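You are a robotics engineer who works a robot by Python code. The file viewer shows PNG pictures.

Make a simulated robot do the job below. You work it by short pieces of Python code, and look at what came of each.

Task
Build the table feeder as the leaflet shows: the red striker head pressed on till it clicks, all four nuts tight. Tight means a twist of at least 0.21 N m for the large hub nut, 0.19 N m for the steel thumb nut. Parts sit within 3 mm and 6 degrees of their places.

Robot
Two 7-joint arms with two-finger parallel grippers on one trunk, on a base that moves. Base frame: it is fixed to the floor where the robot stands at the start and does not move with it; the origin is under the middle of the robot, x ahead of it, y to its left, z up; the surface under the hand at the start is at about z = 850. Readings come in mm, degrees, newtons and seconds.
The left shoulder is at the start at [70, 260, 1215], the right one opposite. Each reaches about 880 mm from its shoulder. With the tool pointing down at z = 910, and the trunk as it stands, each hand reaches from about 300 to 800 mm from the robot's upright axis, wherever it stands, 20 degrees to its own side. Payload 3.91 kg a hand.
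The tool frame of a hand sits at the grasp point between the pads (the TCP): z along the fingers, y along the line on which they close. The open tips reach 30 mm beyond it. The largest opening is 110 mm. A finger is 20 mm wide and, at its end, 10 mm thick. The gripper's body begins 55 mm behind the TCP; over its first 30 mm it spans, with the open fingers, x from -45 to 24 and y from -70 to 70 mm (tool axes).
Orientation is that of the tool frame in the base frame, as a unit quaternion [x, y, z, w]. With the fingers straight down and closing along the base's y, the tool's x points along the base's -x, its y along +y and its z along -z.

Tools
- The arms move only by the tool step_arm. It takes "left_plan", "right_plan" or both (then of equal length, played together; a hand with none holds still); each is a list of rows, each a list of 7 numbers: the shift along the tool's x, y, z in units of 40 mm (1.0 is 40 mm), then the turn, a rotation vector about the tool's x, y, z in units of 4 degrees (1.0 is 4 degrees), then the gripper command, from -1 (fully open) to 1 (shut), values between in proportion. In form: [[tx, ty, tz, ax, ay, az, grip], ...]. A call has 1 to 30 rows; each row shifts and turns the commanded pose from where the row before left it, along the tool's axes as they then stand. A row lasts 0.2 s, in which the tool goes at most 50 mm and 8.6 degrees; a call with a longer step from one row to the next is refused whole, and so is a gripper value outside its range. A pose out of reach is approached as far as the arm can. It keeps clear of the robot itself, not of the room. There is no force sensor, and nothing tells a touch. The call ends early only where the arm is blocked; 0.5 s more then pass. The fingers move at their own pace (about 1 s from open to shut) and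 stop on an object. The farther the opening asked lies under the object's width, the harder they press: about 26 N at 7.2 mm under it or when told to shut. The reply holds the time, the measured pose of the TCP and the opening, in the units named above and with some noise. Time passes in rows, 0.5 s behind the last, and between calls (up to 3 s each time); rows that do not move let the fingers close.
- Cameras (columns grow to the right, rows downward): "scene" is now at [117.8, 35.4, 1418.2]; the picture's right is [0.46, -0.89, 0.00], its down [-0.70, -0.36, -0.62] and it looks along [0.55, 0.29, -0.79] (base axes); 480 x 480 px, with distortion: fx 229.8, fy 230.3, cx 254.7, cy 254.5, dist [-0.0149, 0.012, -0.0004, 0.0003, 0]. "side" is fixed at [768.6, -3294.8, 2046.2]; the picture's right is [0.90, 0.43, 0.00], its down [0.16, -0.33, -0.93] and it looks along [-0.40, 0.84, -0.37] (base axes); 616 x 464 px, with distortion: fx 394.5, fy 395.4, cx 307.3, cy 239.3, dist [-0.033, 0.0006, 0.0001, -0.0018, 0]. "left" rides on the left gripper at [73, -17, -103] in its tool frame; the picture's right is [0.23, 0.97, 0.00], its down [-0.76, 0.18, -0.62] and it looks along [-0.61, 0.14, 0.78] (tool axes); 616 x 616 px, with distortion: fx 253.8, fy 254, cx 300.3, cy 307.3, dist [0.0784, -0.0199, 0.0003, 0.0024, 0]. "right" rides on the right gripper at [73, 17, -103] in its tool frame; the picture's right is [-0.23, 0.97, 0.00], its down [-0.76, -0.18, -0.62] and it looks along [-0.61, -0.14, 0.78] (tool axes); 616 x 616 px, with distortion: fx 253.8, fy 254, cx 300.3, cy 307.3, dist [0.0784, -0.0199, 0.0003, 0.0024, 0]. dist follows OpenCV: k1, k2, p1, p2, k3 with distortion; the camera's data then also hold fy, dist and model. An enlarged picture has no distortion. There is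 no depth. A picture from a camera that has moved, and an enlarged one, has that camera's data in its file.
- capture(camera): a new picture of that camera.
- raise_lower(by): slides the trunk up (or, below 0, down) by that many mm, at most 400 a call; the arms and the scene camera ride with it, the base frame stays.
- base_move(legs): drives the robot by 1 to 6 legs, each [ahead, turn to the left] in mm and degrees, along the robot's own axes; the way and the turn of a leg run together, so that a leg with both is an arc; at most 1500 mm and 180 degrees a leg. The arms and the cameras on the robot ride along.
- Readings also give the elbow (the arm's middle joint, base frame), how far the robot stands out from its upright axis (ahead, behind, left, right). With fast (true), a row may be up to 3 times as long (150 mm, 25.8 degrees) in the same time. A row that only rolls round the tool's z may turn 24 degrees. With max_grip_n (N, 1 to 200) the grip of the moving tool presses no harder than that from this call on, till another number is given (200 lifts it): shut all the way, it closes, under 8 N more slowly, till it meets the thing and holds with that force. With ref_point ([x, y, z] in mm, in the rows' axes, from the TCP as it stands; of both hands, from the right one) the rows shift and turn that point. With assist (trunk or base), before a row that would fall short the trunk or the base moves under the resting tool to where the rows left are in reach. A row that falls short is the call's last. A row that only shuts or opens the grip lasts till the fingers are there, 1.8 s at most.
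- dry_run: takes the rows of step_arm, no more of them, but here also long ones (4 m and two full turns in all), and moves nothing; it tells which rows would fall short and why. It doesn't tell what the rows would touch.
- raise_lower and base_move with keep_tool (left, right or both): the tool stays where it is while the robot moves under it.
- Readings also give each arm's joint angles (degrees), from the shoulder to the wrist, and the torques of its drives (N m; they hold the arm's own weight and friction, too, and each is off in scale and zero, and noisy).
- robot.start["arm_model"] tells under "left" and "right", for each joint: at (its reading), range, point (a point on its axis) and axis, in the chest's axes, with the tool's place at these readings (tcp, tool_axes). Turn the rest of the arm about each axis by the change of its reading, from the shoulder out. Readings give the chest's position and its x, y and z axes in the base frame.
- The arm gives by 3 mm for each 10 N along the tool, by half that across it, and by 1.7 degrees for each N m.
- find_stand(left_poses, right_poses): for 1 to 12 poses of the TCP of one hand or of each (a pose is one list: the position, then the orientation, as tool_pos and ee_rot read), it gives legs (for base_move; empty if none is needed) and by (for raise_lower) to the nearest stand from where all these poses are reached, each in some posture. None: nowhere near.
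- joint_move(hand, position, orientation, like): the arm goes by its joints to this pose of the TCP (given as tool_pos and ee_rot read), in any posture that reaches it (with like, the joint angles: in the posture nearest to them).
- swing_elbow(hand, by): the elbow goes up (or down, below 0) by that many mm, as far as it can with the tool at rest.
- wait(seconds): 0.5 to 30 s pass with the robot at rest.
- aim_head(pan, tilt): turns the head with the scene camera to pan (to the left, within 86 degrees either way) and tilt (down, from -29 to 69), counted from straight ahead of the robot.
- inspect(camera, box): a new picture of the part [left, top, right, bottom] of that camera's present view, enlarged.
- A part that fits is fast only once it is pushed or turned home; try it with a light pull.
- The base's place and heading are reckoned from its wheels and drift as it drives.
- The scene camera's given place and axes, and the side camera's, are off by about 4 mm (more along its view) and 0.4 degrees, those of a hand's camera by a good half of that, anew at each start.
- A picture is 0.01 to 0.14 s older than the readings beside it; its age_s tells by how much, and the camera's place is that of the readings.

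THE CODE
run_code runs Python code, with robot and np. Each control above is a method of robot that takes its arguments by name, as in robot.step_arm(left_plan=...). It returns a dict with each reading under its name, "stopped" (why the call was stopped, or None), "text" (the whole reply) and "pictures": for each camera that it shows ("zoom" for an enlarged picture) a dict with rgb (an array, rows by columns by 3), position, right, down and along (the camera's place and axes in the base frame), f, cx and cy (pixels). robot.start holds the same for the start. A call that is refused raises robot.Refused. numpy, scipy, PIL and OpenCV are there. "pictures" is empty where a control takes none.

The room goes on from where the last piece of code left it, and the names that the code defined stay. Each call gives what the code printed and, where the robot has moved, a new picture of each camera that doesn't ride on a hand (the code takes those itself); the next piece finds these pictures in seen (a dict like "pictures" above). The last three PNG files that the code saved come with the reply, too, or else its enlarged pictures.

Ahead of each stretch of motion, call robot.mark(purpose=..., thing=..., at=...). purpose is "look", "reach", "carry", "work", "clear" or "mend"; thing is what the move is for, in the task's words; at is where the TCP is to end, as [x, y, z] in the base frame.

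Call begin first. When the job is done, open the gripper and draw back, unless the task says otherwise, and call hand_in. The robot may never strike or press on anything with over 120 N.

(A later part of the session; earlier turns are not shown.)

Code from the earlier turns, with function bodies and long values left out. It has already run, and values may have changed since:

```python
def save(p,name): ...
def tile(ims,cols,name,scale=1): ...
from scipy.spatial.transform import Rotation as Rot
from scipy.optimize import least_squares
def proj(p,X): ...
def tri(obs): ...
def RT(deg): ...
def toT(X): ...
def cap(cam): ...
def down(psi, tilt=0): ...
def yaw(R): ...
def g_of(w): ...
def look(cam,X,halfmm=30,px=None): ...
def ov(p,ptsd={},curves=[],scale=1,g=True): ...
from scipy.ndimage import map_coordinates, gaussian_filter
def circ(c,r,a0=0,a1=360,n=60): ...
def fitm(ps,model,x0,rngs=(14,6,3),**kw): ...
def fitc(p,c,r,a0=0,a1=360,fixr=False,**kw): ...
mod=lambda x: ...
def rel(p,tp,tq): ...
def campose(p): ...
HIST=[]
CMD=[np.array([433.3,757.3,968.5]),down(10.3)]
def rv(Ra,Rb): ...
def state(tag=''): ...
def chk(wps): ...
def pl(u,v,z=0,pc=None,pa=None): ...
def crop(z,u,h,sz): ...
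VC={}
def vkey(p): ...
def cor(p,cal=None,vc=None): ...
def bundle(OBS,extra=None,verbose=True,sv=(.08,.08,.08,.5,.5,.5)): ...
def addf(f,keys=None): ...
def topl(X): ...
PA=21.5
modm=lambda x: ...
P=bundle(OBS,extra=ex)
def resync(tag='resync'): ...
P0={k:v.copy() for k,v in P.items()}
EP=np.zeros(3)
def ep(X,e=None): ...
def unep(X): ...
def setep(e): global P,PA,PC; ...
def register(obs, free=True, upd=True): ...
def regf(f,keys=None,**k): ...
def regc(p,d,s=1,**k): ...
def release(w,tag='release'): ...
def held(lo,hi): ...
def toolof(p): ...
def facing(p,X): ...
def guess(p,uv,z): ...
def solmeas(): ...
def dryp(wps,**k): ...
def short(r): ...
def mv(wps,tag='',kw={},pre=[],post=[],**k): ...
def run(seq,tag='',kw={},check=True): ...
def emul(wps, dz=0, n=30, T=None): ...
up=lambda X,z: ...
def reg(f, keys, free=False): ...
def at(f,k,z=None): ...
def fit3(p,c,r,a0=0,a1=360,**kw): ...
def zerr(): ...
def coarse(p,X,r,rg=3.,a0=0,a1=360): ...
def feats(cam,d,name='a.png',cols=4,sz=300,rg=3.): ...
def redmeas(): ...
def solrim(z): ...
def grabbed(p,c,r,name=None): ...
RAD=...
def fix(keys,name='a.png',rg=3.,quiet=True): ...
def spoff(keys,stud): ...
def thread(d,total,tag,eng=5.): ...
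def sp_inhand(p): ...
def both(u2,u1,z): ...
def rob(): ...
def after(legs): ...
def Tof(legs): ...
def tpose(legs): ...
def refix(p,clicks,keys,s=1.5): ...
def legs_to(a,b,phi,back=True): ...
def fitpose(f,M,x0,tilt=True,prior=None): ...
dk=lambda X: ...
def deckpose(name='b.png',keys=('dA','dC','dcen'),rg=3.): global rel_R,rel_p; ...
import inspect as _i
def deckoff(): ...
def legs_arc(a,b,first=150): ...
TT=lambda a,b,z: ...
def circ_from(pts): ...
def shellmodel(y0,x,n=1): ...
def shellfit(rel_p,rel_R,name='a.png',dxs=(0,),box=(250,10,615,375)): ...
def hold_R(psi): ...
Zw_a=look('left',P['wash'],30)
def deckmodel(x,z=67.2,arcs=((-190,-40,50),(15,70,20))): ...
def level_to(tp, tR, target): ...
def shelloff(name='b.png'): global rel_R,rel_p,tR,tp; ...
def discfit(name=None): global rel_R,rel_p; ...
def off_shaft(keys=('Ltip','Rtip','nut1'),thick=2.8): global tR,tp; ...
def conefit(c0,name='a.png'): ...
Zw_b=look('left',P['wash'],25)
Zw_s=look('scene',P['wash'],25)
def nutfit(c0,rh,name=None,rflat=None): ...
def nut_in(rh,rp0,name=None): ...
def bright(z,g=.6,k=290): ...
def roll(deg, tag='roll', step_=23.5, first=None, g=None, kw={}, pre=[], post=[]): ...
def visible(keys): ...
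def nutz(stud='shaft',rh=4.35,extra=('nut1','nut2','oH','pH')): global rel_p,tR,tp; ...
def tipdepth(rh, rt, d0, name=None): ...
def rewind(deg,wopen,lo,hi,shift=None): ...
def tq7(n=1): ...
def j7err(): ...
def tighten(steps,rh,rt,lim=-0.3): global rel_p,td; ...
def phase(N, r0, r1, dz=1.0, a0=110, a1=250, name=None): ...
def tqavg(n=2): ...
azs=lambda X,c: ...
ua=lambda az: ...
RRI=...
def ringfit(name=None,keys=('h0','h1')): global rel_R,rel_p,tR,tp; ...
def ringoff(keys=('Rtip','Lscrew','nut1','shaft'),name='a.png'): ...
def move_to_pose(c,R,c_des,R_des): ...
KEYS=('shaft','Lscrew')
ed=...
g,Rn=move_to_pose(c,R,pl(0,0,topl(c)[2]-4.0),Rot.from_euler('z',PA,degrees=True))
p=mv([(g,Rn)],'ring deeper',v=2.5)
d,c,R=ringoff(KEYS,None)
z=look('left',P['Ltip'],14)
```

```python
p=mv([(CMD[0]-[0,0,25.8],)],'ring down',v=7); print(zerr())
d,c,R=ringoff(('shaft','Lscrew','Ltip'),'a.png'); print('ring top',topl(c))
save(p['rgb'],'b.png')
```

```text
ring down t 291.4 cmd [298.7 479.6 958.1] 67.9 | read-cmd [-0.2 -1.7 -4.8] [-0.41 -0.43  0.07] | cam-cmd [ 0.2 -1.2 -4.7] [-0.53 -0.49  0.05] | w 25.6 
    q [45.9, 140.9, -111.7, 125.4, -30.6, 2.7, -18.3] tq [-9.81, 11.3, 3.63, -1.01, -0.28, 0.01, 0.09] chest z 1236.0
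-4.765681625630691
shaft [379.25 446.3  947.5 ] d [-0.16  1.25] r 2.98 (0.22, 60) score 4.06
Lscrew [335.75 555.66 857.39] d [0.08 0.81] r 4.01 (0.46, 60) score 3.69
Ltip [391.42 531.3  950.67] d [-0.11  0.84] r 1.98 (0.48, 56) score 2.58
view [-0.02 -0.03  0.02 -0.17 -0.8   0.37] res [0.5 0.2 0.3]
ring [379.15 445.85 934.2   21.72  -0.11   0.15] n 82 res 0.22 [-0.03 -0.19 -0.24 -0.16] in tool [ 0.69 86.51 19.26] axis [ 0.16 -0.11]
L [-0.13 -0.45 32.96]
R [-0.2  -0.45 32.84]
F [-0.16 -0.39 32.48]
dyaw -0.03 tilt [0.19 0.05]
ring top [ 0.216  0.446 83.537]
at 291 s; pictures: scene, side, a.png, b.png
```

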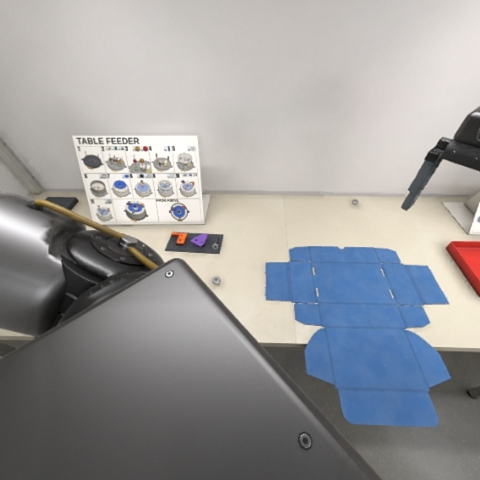

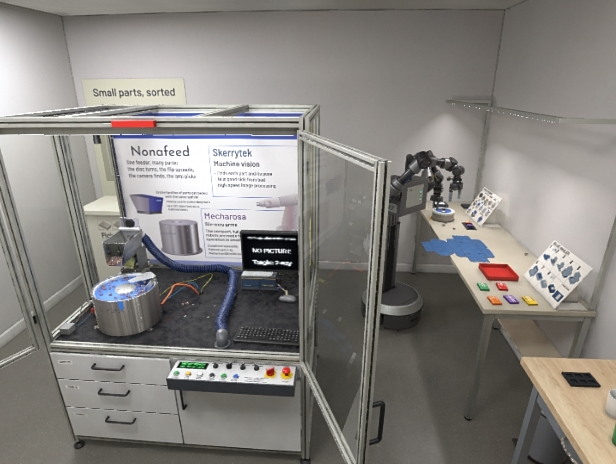

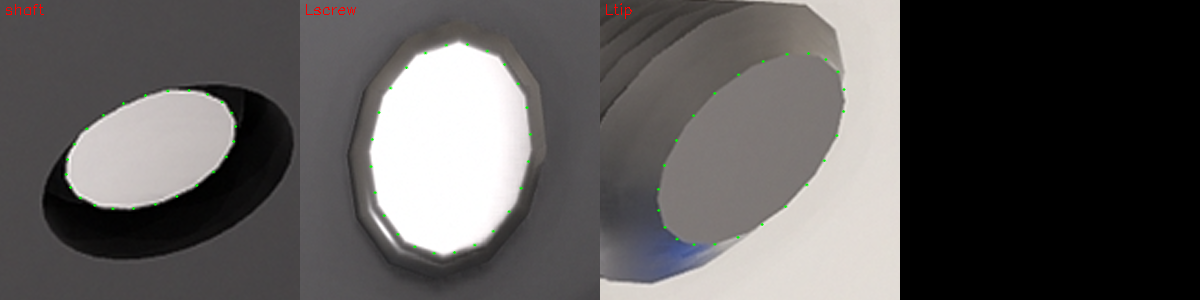

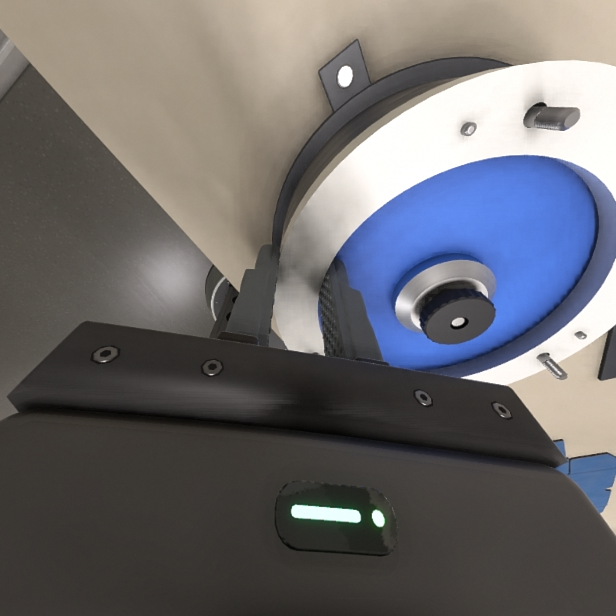

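```python
robot.mark(purpose='clear',thing='white ring',at=[float(x) for x in CMD[0]])
release(40)
d,c,R=ringoff(('shaft','Lscrew','Ltip'),None); print('ring top',topl(c))
RINGC,RINGR=c.copy(),R
# mend my own bookkeeping of the commanded pose (no motion)
hs=HIST[-5:]; er=np.mean([(rv(h['cam'][1],h['cmd'][1])+rv(h['read'][1],h['cmd'][1]))/2 for h in hs],0); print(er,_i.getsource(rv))
CMD[0]=CMD[0]+[0,0,-6.3]
tile([Zw_a,Zw_b,Zw_s,look('scene',P['wash'],25)],2,'a.png')
```

```text
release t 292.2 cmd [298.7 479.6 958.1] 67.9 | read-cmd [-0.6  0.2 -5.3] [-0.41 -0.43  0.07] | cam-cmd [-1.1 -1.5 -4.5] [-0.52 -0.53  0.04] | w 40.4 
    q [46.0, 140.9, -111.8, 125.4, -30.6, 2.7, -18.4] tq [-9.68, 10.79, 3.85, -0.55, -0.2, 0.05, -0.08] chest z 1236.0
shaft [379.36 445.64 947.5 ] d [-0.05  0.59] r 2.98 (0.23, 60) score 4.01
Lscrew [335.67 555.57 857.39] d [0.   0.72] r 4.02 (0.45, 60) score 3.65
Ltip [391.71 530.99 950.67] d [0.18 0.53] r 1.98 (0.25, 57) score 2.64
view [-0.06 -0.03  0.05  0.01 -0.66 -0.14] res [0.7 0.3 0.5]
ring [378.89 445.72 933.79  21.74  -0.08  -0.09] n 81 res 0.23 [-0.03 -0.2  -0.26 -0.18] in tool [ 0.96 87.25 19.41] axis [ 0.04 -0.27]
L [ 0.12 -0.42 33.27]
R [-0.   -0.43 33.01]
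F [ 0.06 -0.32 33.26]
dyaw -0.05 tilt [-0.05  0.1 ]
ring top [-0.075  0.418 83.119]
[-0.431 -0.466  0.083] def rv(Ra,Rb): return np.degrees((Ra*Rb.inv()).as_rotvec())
at 292 s; pictures: scene, side, a.png
```

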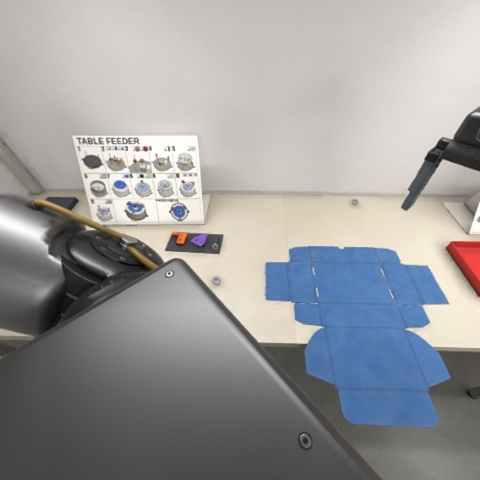

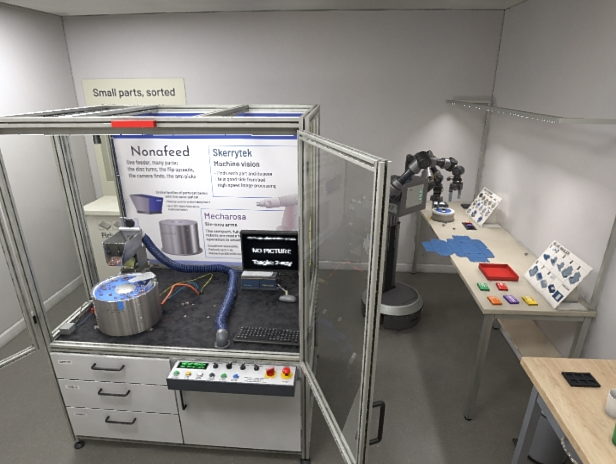

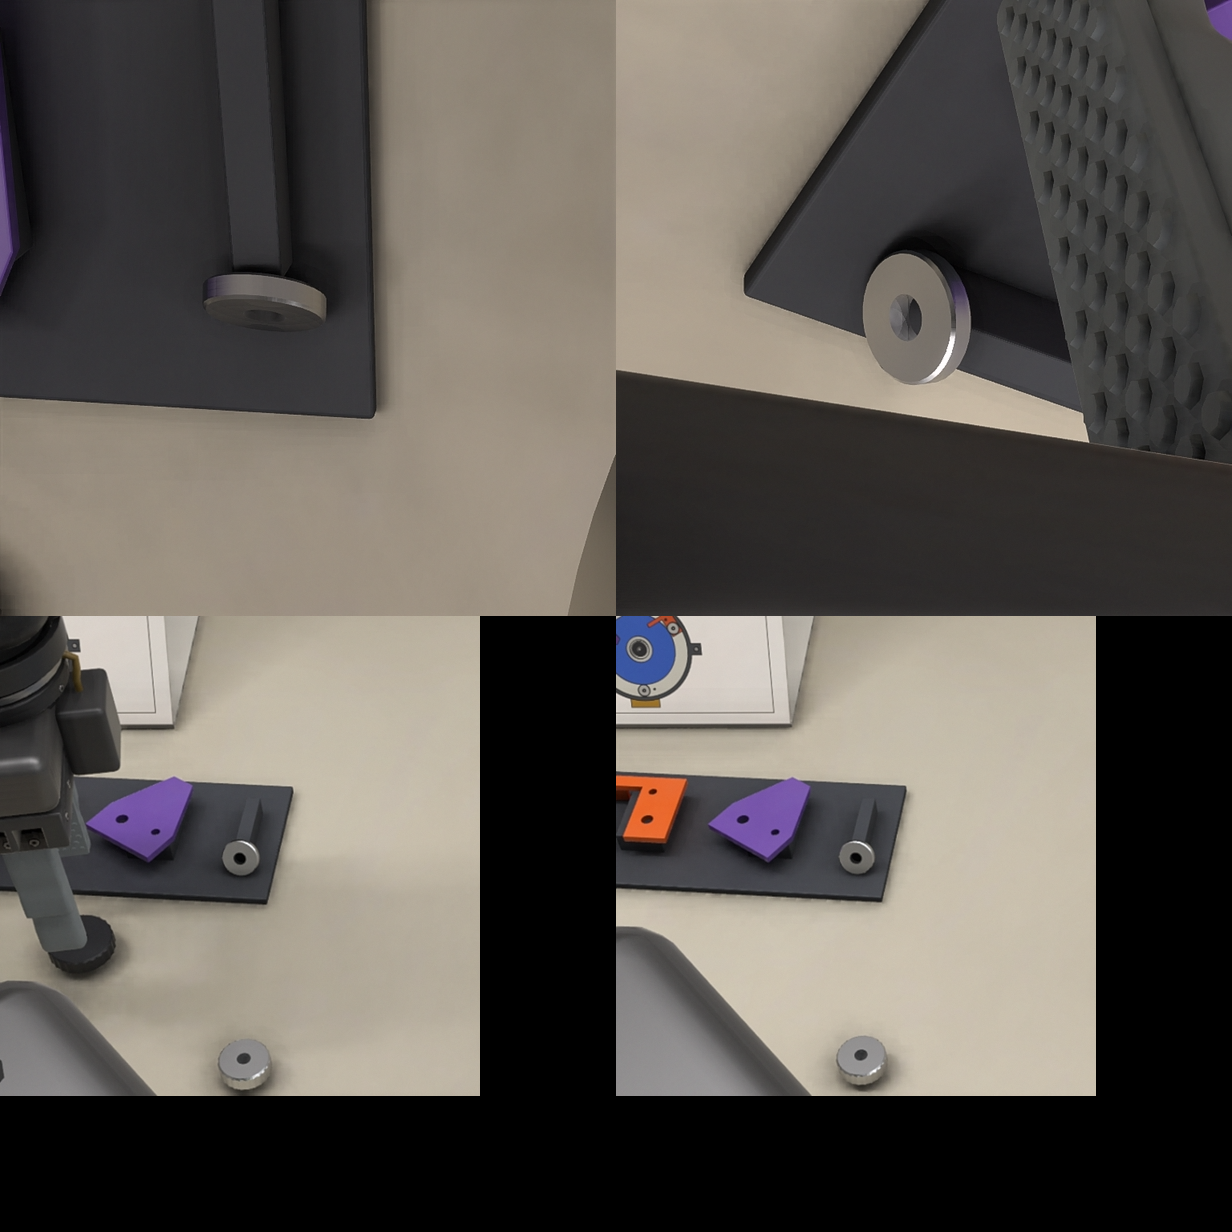

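```python
CMD[1]=Rot.from_rotvec(np.radians([-.35,-.55,0]))*CMD[1]
def edges3(p,X,Tn,rng,sign=0,sig=1.0):
    pc=cor(p); G=gaussian_filter(p['rgb'].astype(float),(sig,sig,0))
    u=proj(pc,X); t2=proj(pc,X+.05*Tn)-u; t2/=np.linalg.norm(t2,axis=1)[:,None]; n=np.c_[-t2[:,1],t2[:,0]]
    s=np.arange(-rng,rng+.01,.25); Q=u[:,None]+s[None,:,None]*n[:,None]
    V=np.stack([map_coordinates(G[...,c],[Q[...,1],Q[...,0]],order=1,mode='nearest') for c in range(3)],-1)
    M=gaussian_filter(np.linalg.norm(np.gradient(V,axis=1),axis=2),(0,1.5)); k=M.argmax(1); st=M.max(1)
    ok=(u[:,0]>2)&(u[:,1]>2)&(u[:,0]<G.shape[1]-3)&(u[:,1]<G.shape[0]-3)&(k>0)&(k<len(s)-1)
    if ok.any(): ok&=st>.25*np.median(st[ok])
    return u+s[k,None]*n,n,ok
def fit3m(ps,model,x0,rngs=(8,4,2),prior=None):
    # model(x,i) -> points, tangents for picture i
    x=np.array(x0,float); pcs=[cor(p) for p in ps]
    for rg in rngs:
        E=[edges3(p,*model(x,i),rg) for i,p in enumerate(ps)]
        f=lambda y:np.concatenate([((proj(pc,model(y,i)[0])-e)*n).sum(1)[ok] for i,(pc,(e,n,ok)) in enumerate(zip(pcs,E))]+([prior(y)] if prior else []))
        x=least_squares(f,x,loss='cauchy',f_scale=max(.7,rg/6)).x
    return x,(round(float(np.median(np.abs(f(x)))),2),len(f(x)))
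def wR(th,ps): return Rot.from_euler('z',PA+ps,degrees=True)*Rot.from_euler('y',-th,degrees=True)
def c3(c,R,r,h=0,a0=0,a1=360,n=40):
    C,N=circ([0,0,h],r,a0,a1,n); return c+R.apply(C),R.apply(np.cross(N,[0,0,1.]))
cat=lambda A:(np.vstack([a[0] for a in A]),np.vstack([a[1] for a in A]))
X,e=tri([(cor(Zw_b),[905-616,317]),(cor(Zw_s),[240,858-616])]); print(toT(unep(X)),e)
x,e=fit3m([Zw_b],lambda x,i:cat([c3(x[:3],wR(x[3],x[4]),3.4),c3(x[:3],wR(x[3],x[4]),x[5])]),[*X,55,0,9.4],rngs=(8,5,3,2),prior=lambda y:(y[:3]-X)*3); print(x,e,toT(unep(x[:3])))
Wx=x
tile([ov(z,{},[c3(x[:3],wR(x[3],x[4]),3.4)[0],c3(x[:3],wR(x[3],x[4]),x[5])[0],c3(x[:3],wR(x[3],x[4]),10,-4.5)[0]],1,False) for z in (crop(Zw_b,proj(cor(Zw_b),x[:3])[0],110,600),crop(Zw_a,proj(cor(Zw_a),x[:3])[0],110,600))],2,'a.png')
```

```text
[684.028  -0.025 865.593] [0.06707912600471282, 0.06707912600505458]
[629.226 252.687 865.696  61.782  -3.4     9.427] (0.25, 77) [684.034   0.005 865.696]
at 292 s; pictures: a.png
```

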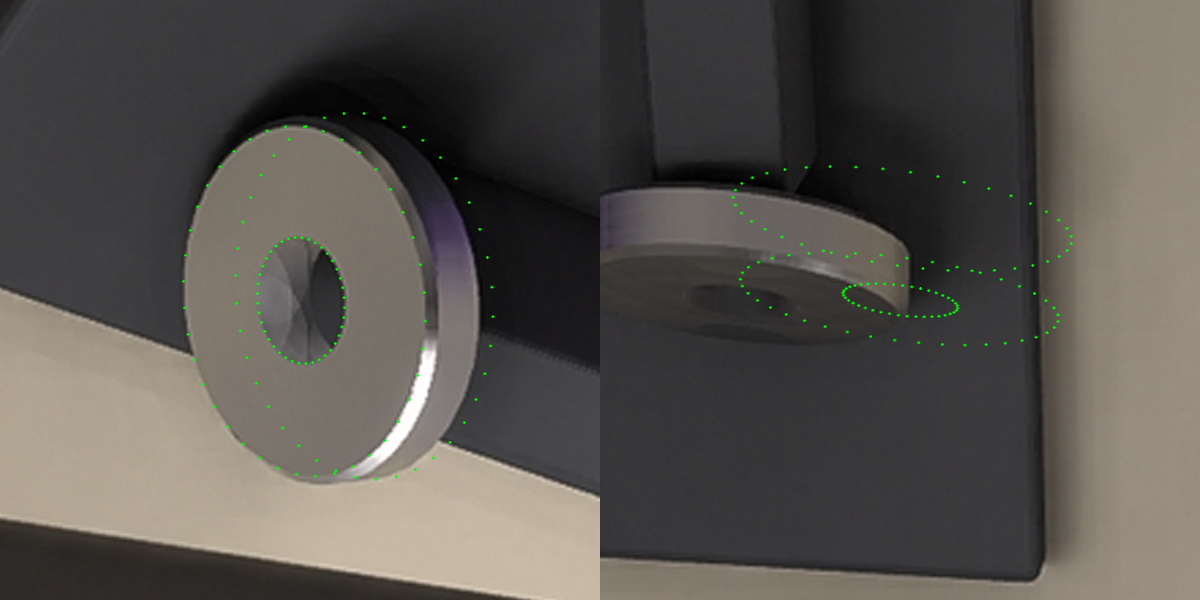

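```python
WR=wR(Wx[3],Wx[4]); wn=WR.apply([0,0,1.]); print(wn@RT(PA))
def wgrasp(al,back=0,s=3.):
    R=down(PA+Wx[4],al); return Wx[:3]-wn*3.4+R.apply([s,0,-30-back]),R
for al in (62,50,40,30):
    g,R=wgrasp(al); g1,_=wgrasp(al,35)
    Rp=down(PA+10,al-62); pf=P['Ftip']
    way=[(up(CMD[0],995),),(TT(600,90,990),down(PA+15,al*.5)),(g1+[0,0,25],R),(g1,R),(g,R),(g+[0,0,30]-RT(PA)@[15,0,0],R),(TT(560,90,990),down(PA,al*.4)),(up(pf,995)-Rp.apply([0,0,30])-[0,0,30],Rp),(pf-[0,0,14]-Rp.apply([0,0,30]),Rp)]
    print(al,np.round(toT(unep(g))),emul(way))
```

```text
[-0.88   0.052  0.473]
62 [662.   1. 881.] [1, 2, 3, 4, 5, 6, 7](row 6: joint 4 at its end (1 is at the shoulder); short by 38.0 mm and 6.0 degr
50 [666.   1. 886.] [1, 2, 3, 4, 5, 6, 7](row 6: joint 4 at its end (1 is at the shoulder); short by 21.0 mm and 3.0 degr
40 [670.   1. 889.] [1, 2, 3, 4, 5, 6, 7](row 7: joint 4 at its end (1 is at the shoulder); short by 40.0 mm and 5.0 degr
30 [675.   1. 892.] [6, 7](row 17: joint 4 at its end (1 is at the shoulder); short by 5.0 mm and 0.0 degr
at 292 s; pictures: scene, side
```

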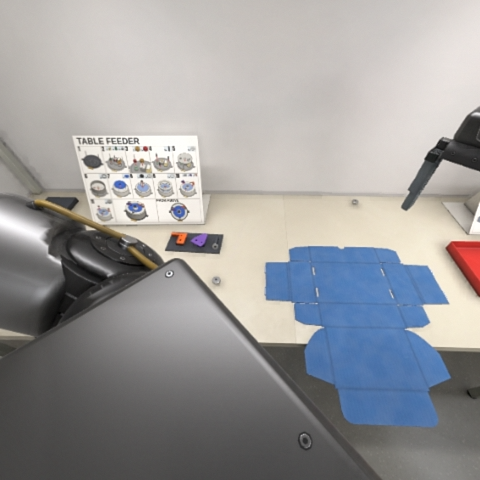

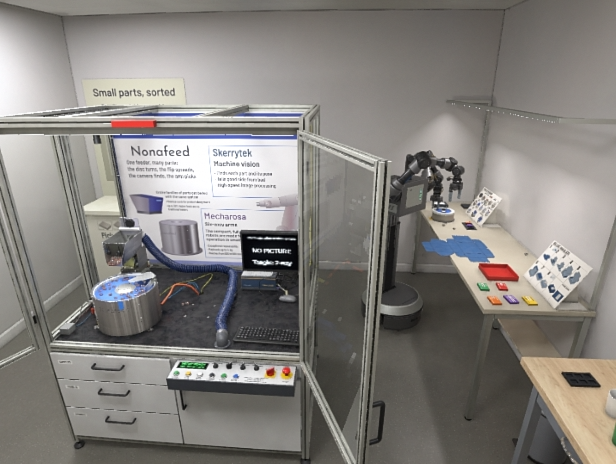

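```python
for dz in (0,50,90,130):
  for al in (62,45,30):
    g,R=wgrasp(al); g1,_=wgrasp(al,30)
    Rp=down(PA+30,al-62); pf=P['Ftip']
    way=[(up(CMD[0],max(995,CMD[0][2]+dz)),),(TT(640,150,990),down(PA+15,al*.2)),(g1+[0,0,25]+RT(PA)@[20,10,0],down(PA,al*.8)),(g1,R),(g,R),(g+[0,0,40],R),(TT(650,120,985),down(PA+10,al*.1)),(up(pf,995)-Rp.apply([0,0,30])-[0,0,30],Rp),(pf-[0,0,14]-Rp.apply([0,0,30]),Rp)]
    print(dz,al,emul(way,dz))
```

```text
0 62 [3, 4, 5](row 12: joint 1 at its end (1 is at the shoulder); short by 24.0 mm and 8.0 deg
0 45 ok
0 30 ok
50 62 [3, 4](row 12: the arm would meet the robot's body; short by 8.0 mm and 3.0 degrees; a
50 45 [4](row 13: the arm can't take that pose from this posture; short by 27.0 mm and 0.
50 30 ok
90 62 [2, 3, 4, 5, 6](row 12: the arm can't take that pose from this posture; short by 31.0 mm and 8.
90 45 [3, 6](row 13: the arm can't take that pose from this posture; short by 14.0 mm and 4.
90 30 ok
130 62 ok
130 45 ok
130 30 ok
at 292 s; pictures: scene, side
```

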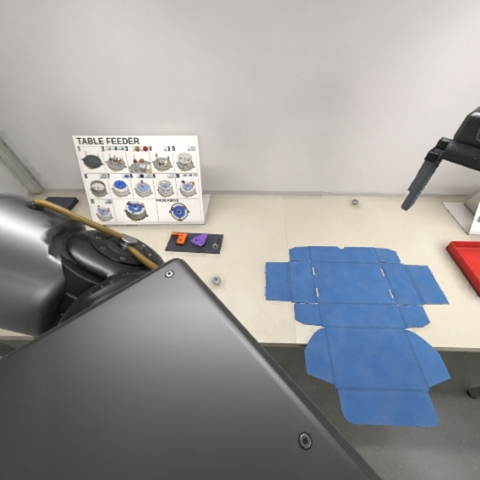

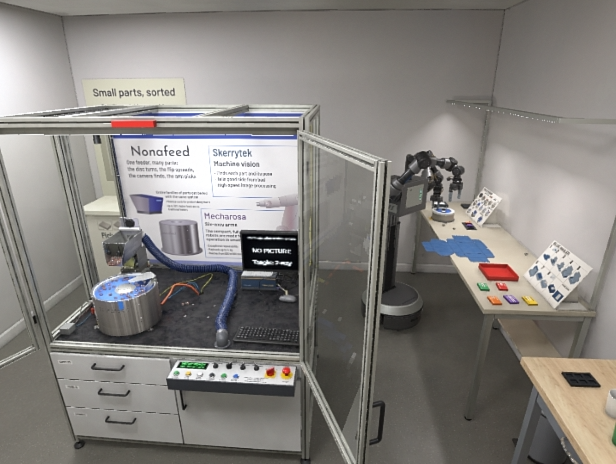

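```python
AL=42
def wgrasp(al,back=0,s=0.):
    R=down(PA+Wx[4],al); return Wx[:3]-wn*2.0+R.apply([s,0,-27.2-back]),R
g,R=wgrasp(AL); g1,_=wgrasp(AL,24)
robot.mark(purpose='reach',thing='washer',at=[float(x) for x in g])
p=mv([(up(CMD[0],995),),(TT(640,150,990),down(PA+15,AL*.2),g_of(34)),(g1+[0,0,28]+RT(PA)@[12,10,0],down(PA,AL*.85)),(g1,R,g_of(32))],'washer hover',blend=25)
def washfit(c0,R0,name='a.png',hide=None,free=True):
    z=look('left',c0,17); tp,tR=toolof(z)
    Rof=lambda x:Rot.from_rotvec(np.radians(R0.apply([x[3],x[4],0])))*R0
    def model(x,i=0):
        R=Rof(x); return cat([c3(x[:3],R,3.4),c3(x[:3],R,9.43,n=60)])
    # coarse search across the line of sight
    pc=cor(z); im=gaussian_filter(z['rgb'].astype(float).mean(2),2); gm=np.hypot(*np.gradient(im)); best=(-1,None)
    u=proj(pc,model(np.r_[c0,0,0])[0]); s=np.linalg.norm(proj(pc,c0+pc['right'])-proj(pc,c0))
    for dx in np.arange(-4,4,.2):
        for dy in np.arange(-4,4,.2):
            sc_=np.log1p(map_coordinates(gm,[u[:,1]+dy*s,u[:,0]+dx*s],order=1)).mean()
            if sc_>best[0]: best=(sc_,c0+dx*pc['right']+dy*pc['down'])
    x,e=fit3m([z],model,np.r_[best[1],0,0],rngs=(5,3,2),prior=lambda y:y[3:]*(.3 if free else 30))
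    R=Rof(x); print('washer',np.round(x,2),e,'in tool',np.round(tR.inv().apply(x[:3]-tp),2),'axis',np.round((tR.inv()*R).apply([0,0,1.]),3))
    if name: save(ov(z,{},[model(x)[0]],1.5,False),name)
    return x[:3],R,tp,tR
Wc,WR2,tp,tR=washfit(Wx[:3],WR)
save(p['rgb'],'b.png')
```

```text
washer hover t 297.6 cmd [598.4 242.5 902.8] 18.3 | read-cmd [ 2.  -1.9  1.7] [0.17 0.13 0.14] | cam-cmd [ 0.4 -2.2  1.2] [0.07 0.19 0.03] | w 32.4 
    q [-62.9, 126.3, -1.5, 139.6, -34.4, -72.2, 13.8] tq [12.29, 5.67, 2.03, 3.22, -0.43, -0.5, -0.14] chest z 1235.5
washer [630.37 253.02 865.67   0.38  -0.08] (0.25, 96) in tool [-0.27 -2.07 51.26] axis [-0.342  0.005 -0.94 ]
at 298 s; pictures: scene, side, a.png, b.png
```

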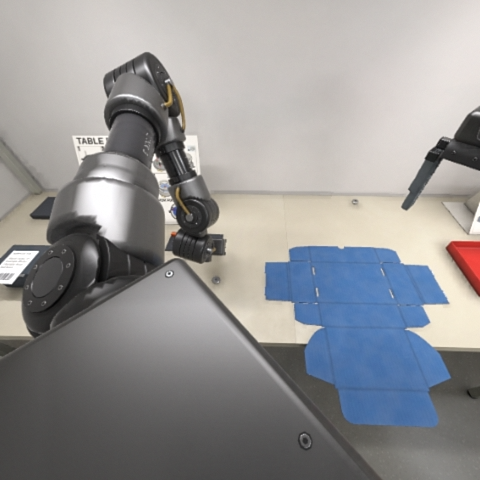

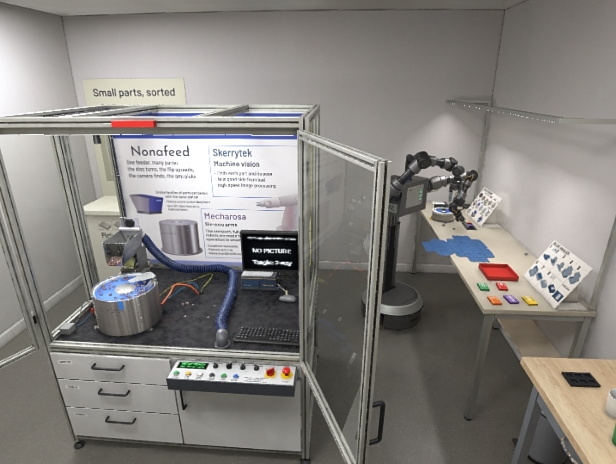

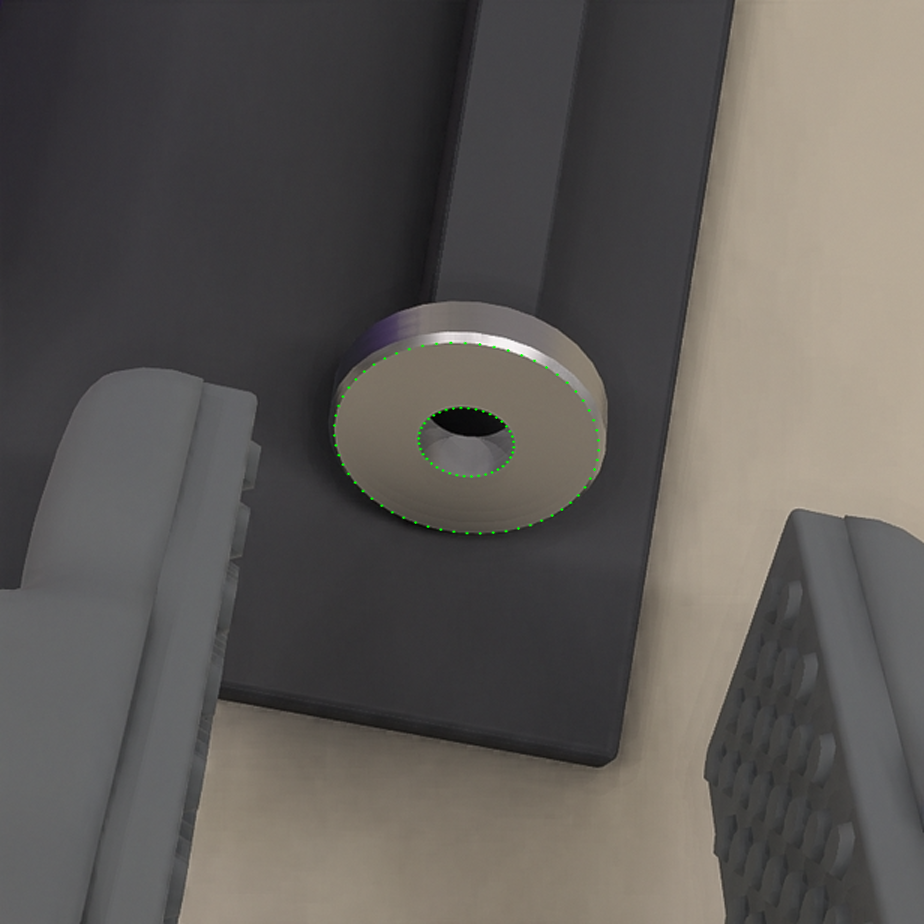

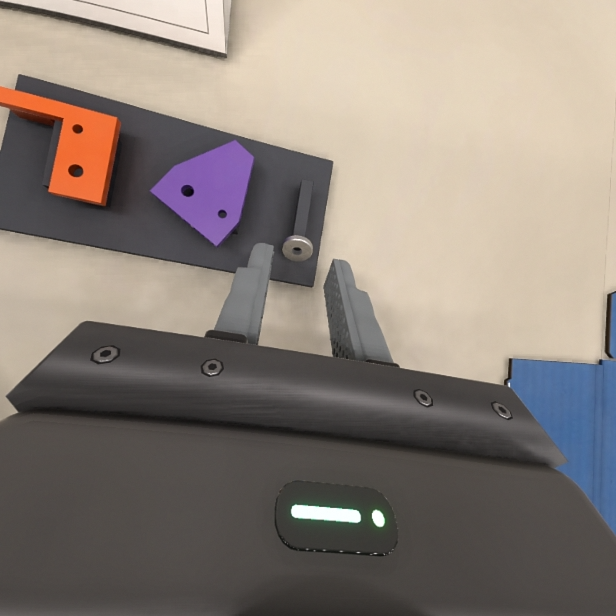

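```python
Zp_c=look('left',P['pH']+RT(PA)@[8,-10,0],48); Zo_c=look('left',P['oh']+RT(PA)@[-5,15,0],55); Pfull_c=cap('left')
dd=tR.apply([1.4,-2.07,25.9])
p=mv([(CMD[0]+dd-tR.apply([0,0,12]),),(CMD[0]+dd,)],'washer in',v=10,blend=5)
Wc,WR2,tp,tR=washfit(Wc,WR2)
tile([Zp_c,Zo_c],2,'b.png')
```

```text
washer in t 298.9 cmd [615.1 250.2 884.4] 18.3 | read-cmd [-1.   0.4  0.8] [0.16 0.23 0.15] | cam-cmd [-1.2 -1.   0.7] [0.18 0.22 0.04] | w 32.4 
    q [-63.3, 108.1, 9.7, 134.1, -33.8, -69.2, -8.7] tq [9.99, 6.39, 4.26, 2.64, 0.15, -0.67, -0.11] chest z 1237.7
washer [630.15 252.43 865.95  -0.09  -0.05] (0.25, 98) in tool [-0.54  2.15 25.21] axis [-0.343  0.002 -0.939]
at 299 s; pictures: scene, side, a.png, b.png
```

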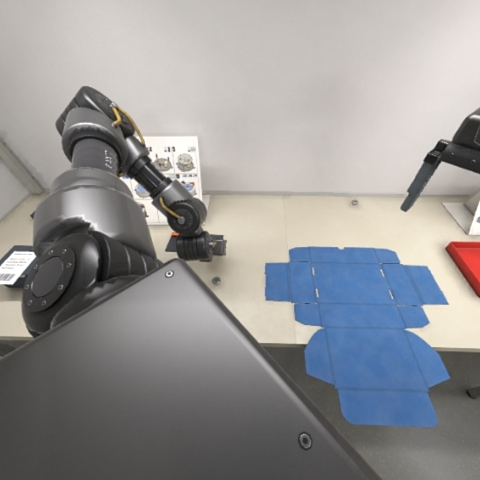

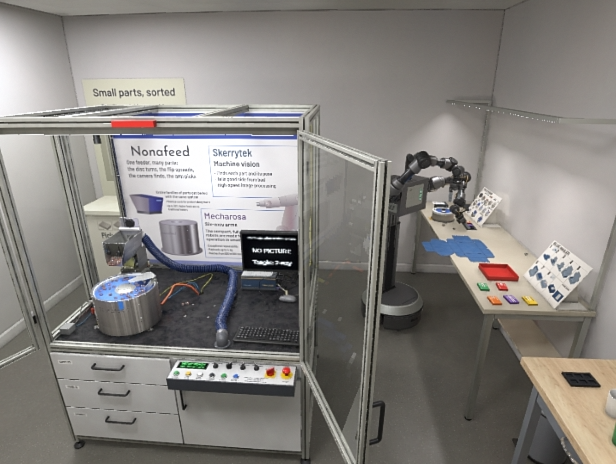

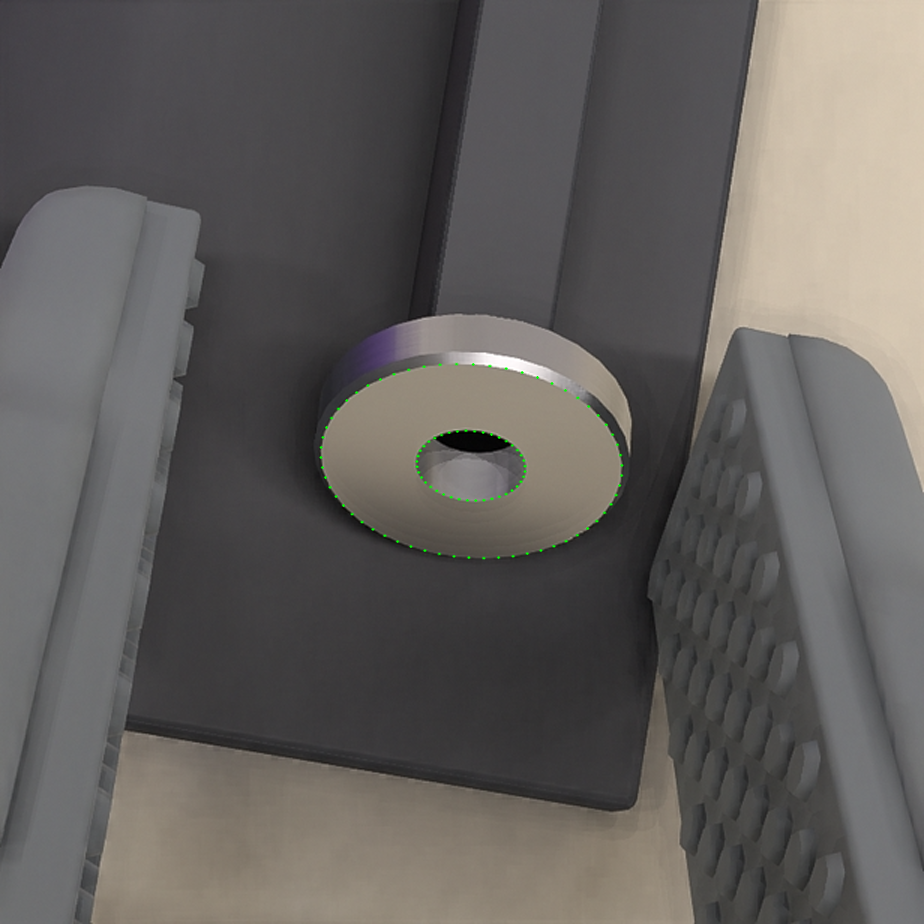

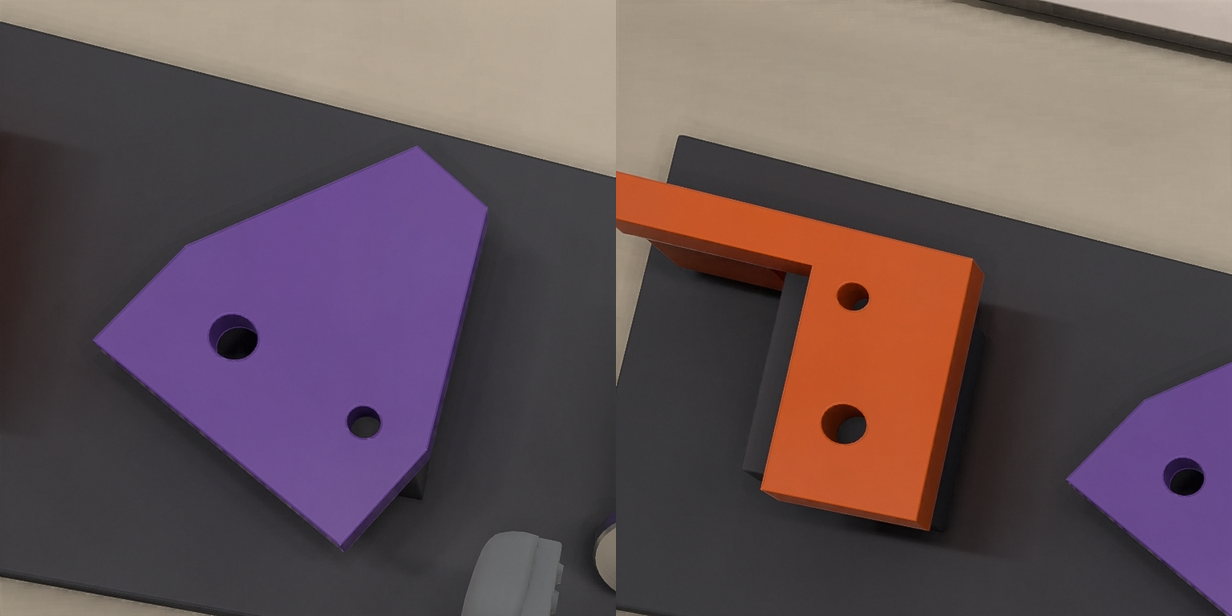

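```python
p=mv([(CMD[0]+tR.apply([0.3,2.0,0]),)],'washer centre',v=3)
Wc,WR2,tp,tR=washfit(Wc,WR2,name=None)
if abs(tR.inv().apply(Wc-tp)[1])<1.3:
    p=mv([],'washer grip',post=[1.0]); held(16,21.5)
    tp,tR=toolof(p); r_=tR.inv().apply(Wc-tp)
    Wc,WR2,tp,tR=washfit(tp+tR.apply(r_*[1,0,1]),WR2)
    rel_p,rel_R=tR.inv().apply(Wc-tp),tR.inv()*WR2
```

```text
washer centre t 299.8 cmd [615.9 248.4 884.6] 18.3 | read-cmd [-0.  -0.3  0.3] [0.01 0.21 0.21] | cam-cmd [-2.7 -0.4  0.6] [-0.05  0.18  0.13] | w 32.4 
    q [-63.9, 110.3, 9.4, 134.3, -34.5, -69.4, -5.7] tq [9.69, 6.66, 3.36, 3.18, -0.04, -0.67, -0.03] chest z 1238.4
washer [629.02 253.34 865.44   0.08   0.09] (0.24, 96) in tool [-0.8  -0.02 25.88] axis [-0.342  0.004 -0.94 ]
washer grip t 300.6 cmd [615.9 248.4 884.6] 18.3 | read-cmd [ 0.4 -0.6 -0. ] [0.05 0.22 0.11] | cam-cmd [-2.4 -0.6  0.3] [-0.03  0.21  0.14] | w 18.7 
    q [-63.9, 110.1, 9.5, 134.2, -34.3, -69.3, -6.0] tq [10.1, 6.48, 3.66, 3.15, -0.01, -0.61, -0.03] chest z 1238.0
washer [629.16 253.38 866.27  -1.    -0.15] (0.24, 90) in tool [-0.09 -0.33 24.97] axis [-0.345 -0.014 -0.939]
at 301 s; pictures: scene, side, a.png
```

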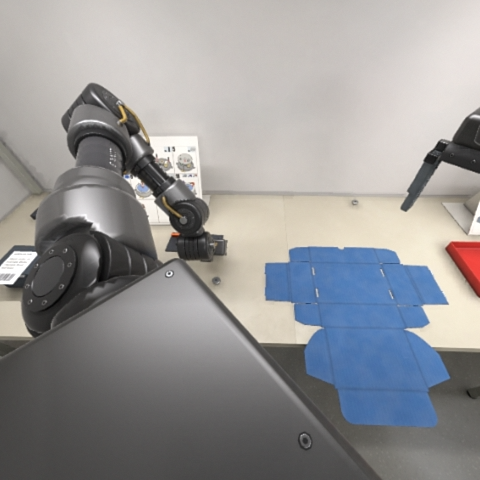

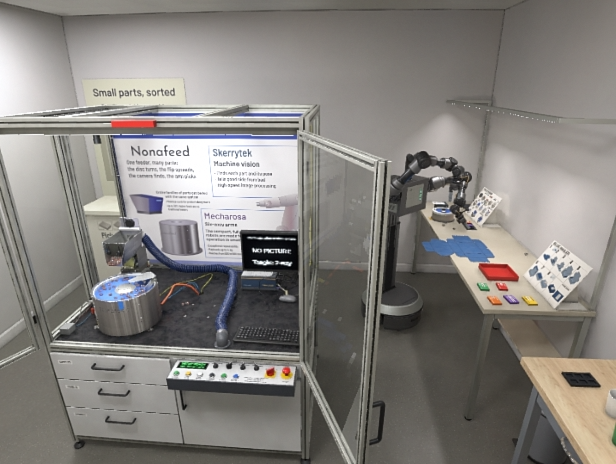

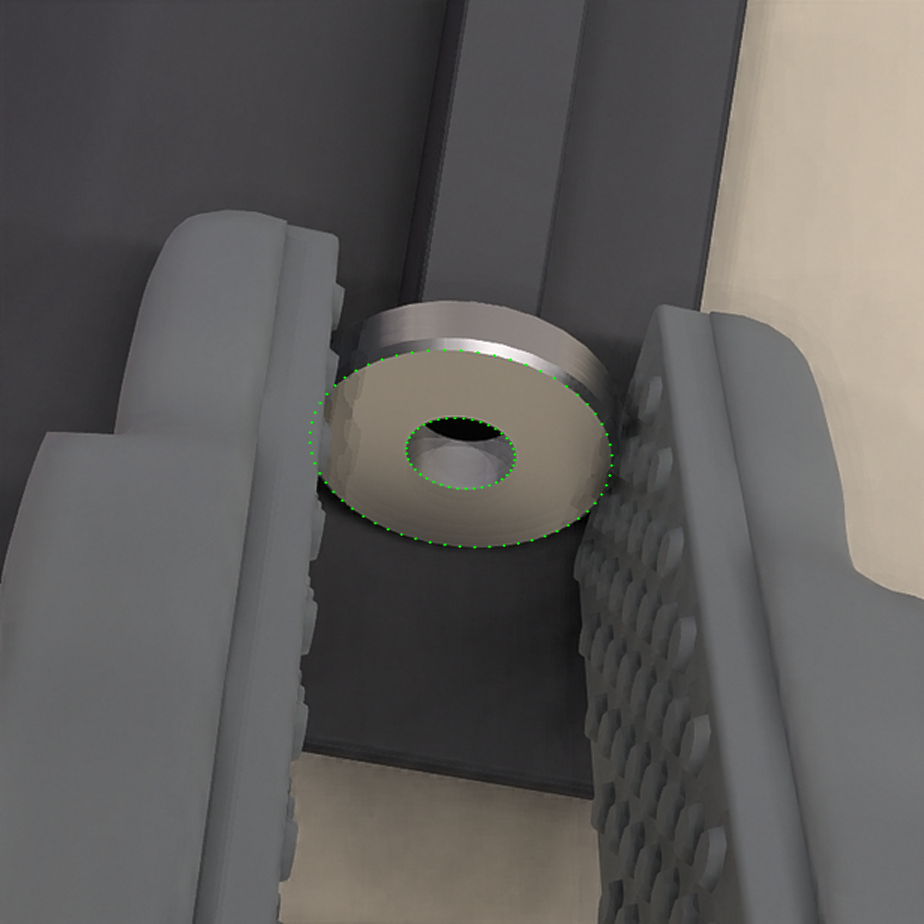

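```python
def level_R(psi):
    R=down(psi); ax=(R*rel_R).apply([0,0,1.]); v=np.cross(ax,[0,0,1.]); return Rot.from_rotvec(v/np.linalg.norm(v)*np.arcsin(np.linalg.norm(v)))*R
Rp=level_R(PA+35); WT=4.0
hov=P['Ftip']+[0,0,12+WT-1.5]-Rp.apply(rel_p)+RT(PA)@np.array([.5,.8,0])
wps=[(CMD[0]+[0,0,40]+RT(PA)@[-4,0,0],),(TT(650,110,985),down(PA+10,6)),(up(hov,1005),Rp),(hov,Rp)]
print(emul(wps+[(hov-[0,0,26],)]))
robot.mark(purpose='carry',thing='washer',at=[float(x) for x in hov-[0,0,24]])
p=mv(wps,'washer carry',blend=22)
save(ov(p,{k:P[k] for k in ['shaft','nut1','nut2','Ltip','Rtip','Ftip','Lscrew','Rscrew']},[],1.5),'b.png')
tp,tR=toolof(p); Wc,WR2,tp,tR=washfit(tp+tR.apply(rel_p),tR*rel_R)
```

```text
ok
washer carry t 304.0 cmd [304.7 421.4 988.6] 56.8 | read-cmd [0.2 0.2 1.1] [-0.05  0.29 -0.22] | cam-cmd [-0.6  0.4  3.7] [-0.06  0.14 -0.18] | w 18.7 
    q [20.4, 135.6, -102.6, 125.6, -19.8, 26.0, -21.8] tq [-4.94, 16.12, 1.44, -0.72, -0.45, 0.23, -0.01] chest z 1235.9
washer [298.64 414.8  968.75  -0.08   0.05] (0.28, 77) in tool [-0.13 -0.32 25.15] axis [-0.344 -0.015 -0.939]
at 304 s; pictures: scene, side, b.png, a.png
```

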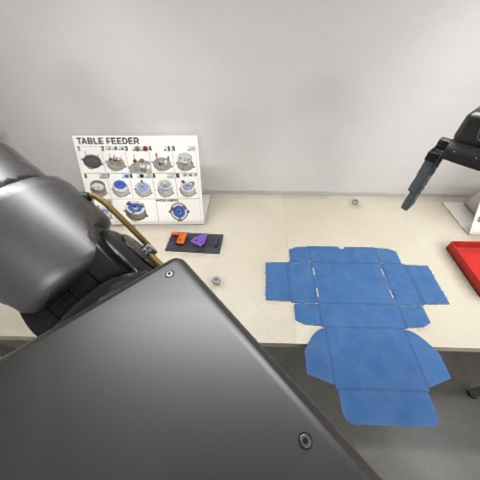

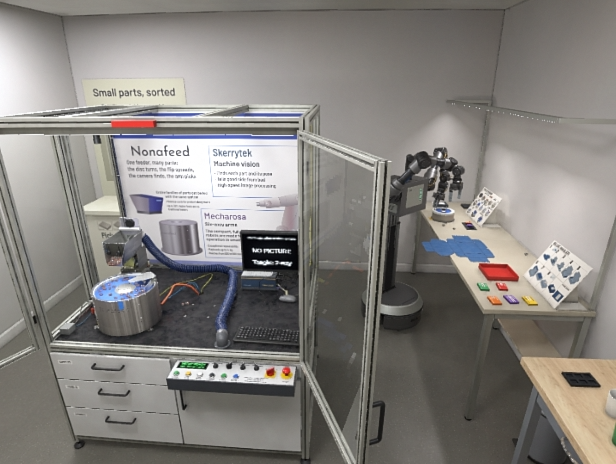

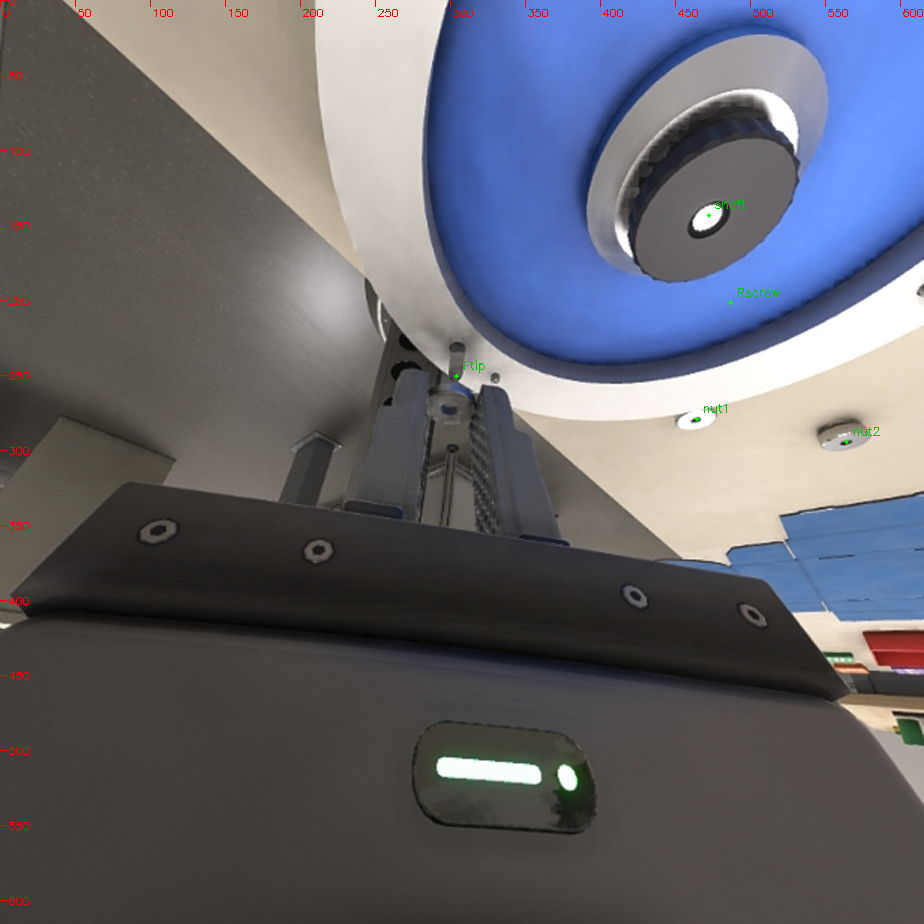

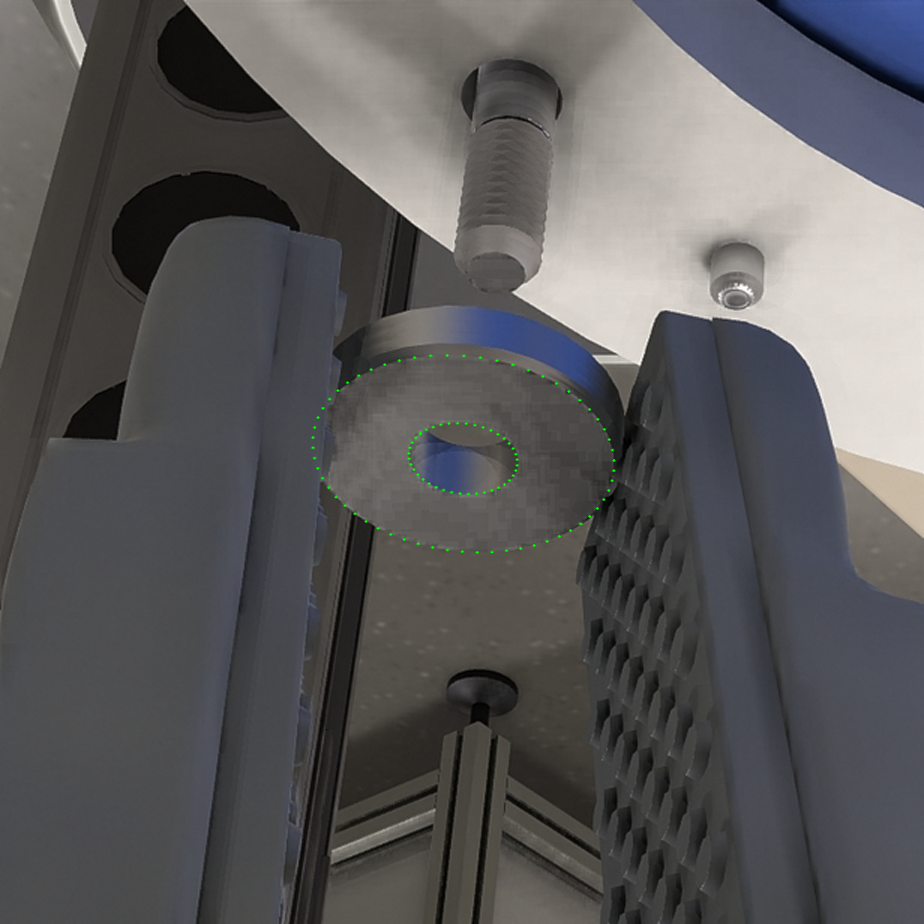

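```python
rel_p,rel_R=tR.inv().apply(Wc-tp),tR.inv()*WR2
def off_stud(stud,keys,thick,name='a.png',rg=3):
    global tp,tR
    f=feats('left',{k:(P[k],)+RAD[k] for k in keys},name=name,rg=rg); reg(f,list(keys)); tp,tR=toolof(f[keys[0]][0])
    b=tp+tR.apply(rel_p)-(tR*rel_R).apply([0,0,thick]); d=P[stud]-b; print('to stud',np.round(d@RT(PA),2),'tilt',np.round(np.degrees((tR*rel_R).apply([0,0,1.])@RT(PA))[:2],2)); return d
d=off_stud('Ftip',('Ftip','shaft','nut1','nut2'),WT,rg=2)
zz=cap('left'); y0=yaw(CMD[1])
x,e=fitm(zz,lambda x:circ(x,RRI,PA+130,PA+240,60),pl(0,.4,83.1),rngs=(3,2)); print('ring inner',topl(x),e)
```

```text
Ftip [298.3  412.55 950.67] d [-0.9  -1.02] r 1.98 (0.16, 41) score 1.78
shaft [379.26 444.4  947.5 ] d [-0.15 -0.64] r 2.98 (0.62, 60) score 4.13
nut1 [417.36 237.75 863.26] d [-0.02 -1.93] r 3.34 (0.02, 60) score 4.24
nut2 [515.65 183.02 863.27] d [ 0.85 -2.41] r 3.36 (0.01, 60) score 3.37
view [ 0.06  0.01 -0.01  0.45 -0.04 -1.06] res [0.2 0.1 0.6 0.4]
to stud [ -0.32  -1.18 -13.02] tilt [0.14 0.03]
ring inner [-0.364  0.415 82.888] (0.02, 60)
at 304 s; pictures: a.png
```

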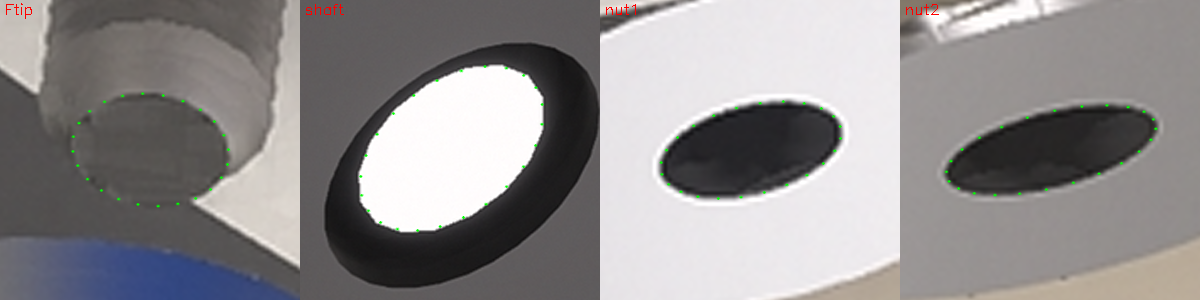

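```python
def pinpos(az): return RINGC+RINGR.apply([86*np.cos(np.radians(az+15)),86*np.sin(np.radians(az+15)),0])
z=look('left',pinpos(180),10); y0=facing(z,pinpos(180))
cb_,rb_,e=fitc(z,pinpos(180),2.0,y0-70,y0+70,rngs=(10,5,3)); print('pin base',topl(cb_),rb_,e,topl(pinpos(180)))
save(ov(crop(z,proj(cor(z),cb_)[0],90,600),{},[circ(cb_,rb_)[0],circ(cb_+[0,0,4],1)[0]],1,False),'b.png')
p=mv([(CMD[0]+d*[.9,.9,1]+[0,0,1.8],)],'washer hover',v=7)
d=off_stud('Ftip',('shaft','nut2'),WT)
zz=cap('left'); x,e=fitm(zz,lambda x:circ(x,RRI,PA+130,PA+240,60),pl(0,.4,83.1),rngs=(3,2)); print('ring inner',topl(x),e)
z=look('left',P['Ftip'],17); save(ov(z,{'F':P['Ftip']},[circ(P['Ftip']-[0,0,17],3)[0],circ(cb_,rb_)[0]],1.5,False),'c.png')
```

```text
pin base [-83.708 -22.355  83.081] 2.3158248547103115 (0.21, 51) [-83.125 -21.912  83.081]
washer hover t 304.8 cmd [304.8 420.3 977.4] 56.8 | read-cmd [-0.9  0.7  1.4] [-0.05  0.29 -0.22] | cam-cmd [-1.  -0.7  2.3] [ 0.02  0.27 -0.2 ] | w 18.7 
    q [21.2, 133.7, -103.5, 125.5, -19.4, 24.2, -21.4] tq [-4.76, 15.63, 1.04, -1.04, -0.41, 0.22, -0.05] chest z 1236.3
shaft [379.15 445.09 947.5 ] d [-0.25  0.05] r 2.98 (0.23, 60) score 4.14
nut2 [514.14 185.5  863.27] d [-0.65  0.08] r 3.34 (0.01, 60) score 3.55
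view [ 0.   -0.01  0.06  0.23 -0.03  0.13] res [0.  0.1]
to stud [ 0.99  0.64 -1.58] tilt [ 0.23 -0.02]
ring inner [-0.552  0.375 82.897] (0.02, 57)
at 305 s; pictures: scene, side, b.png, a.png, c.png
```

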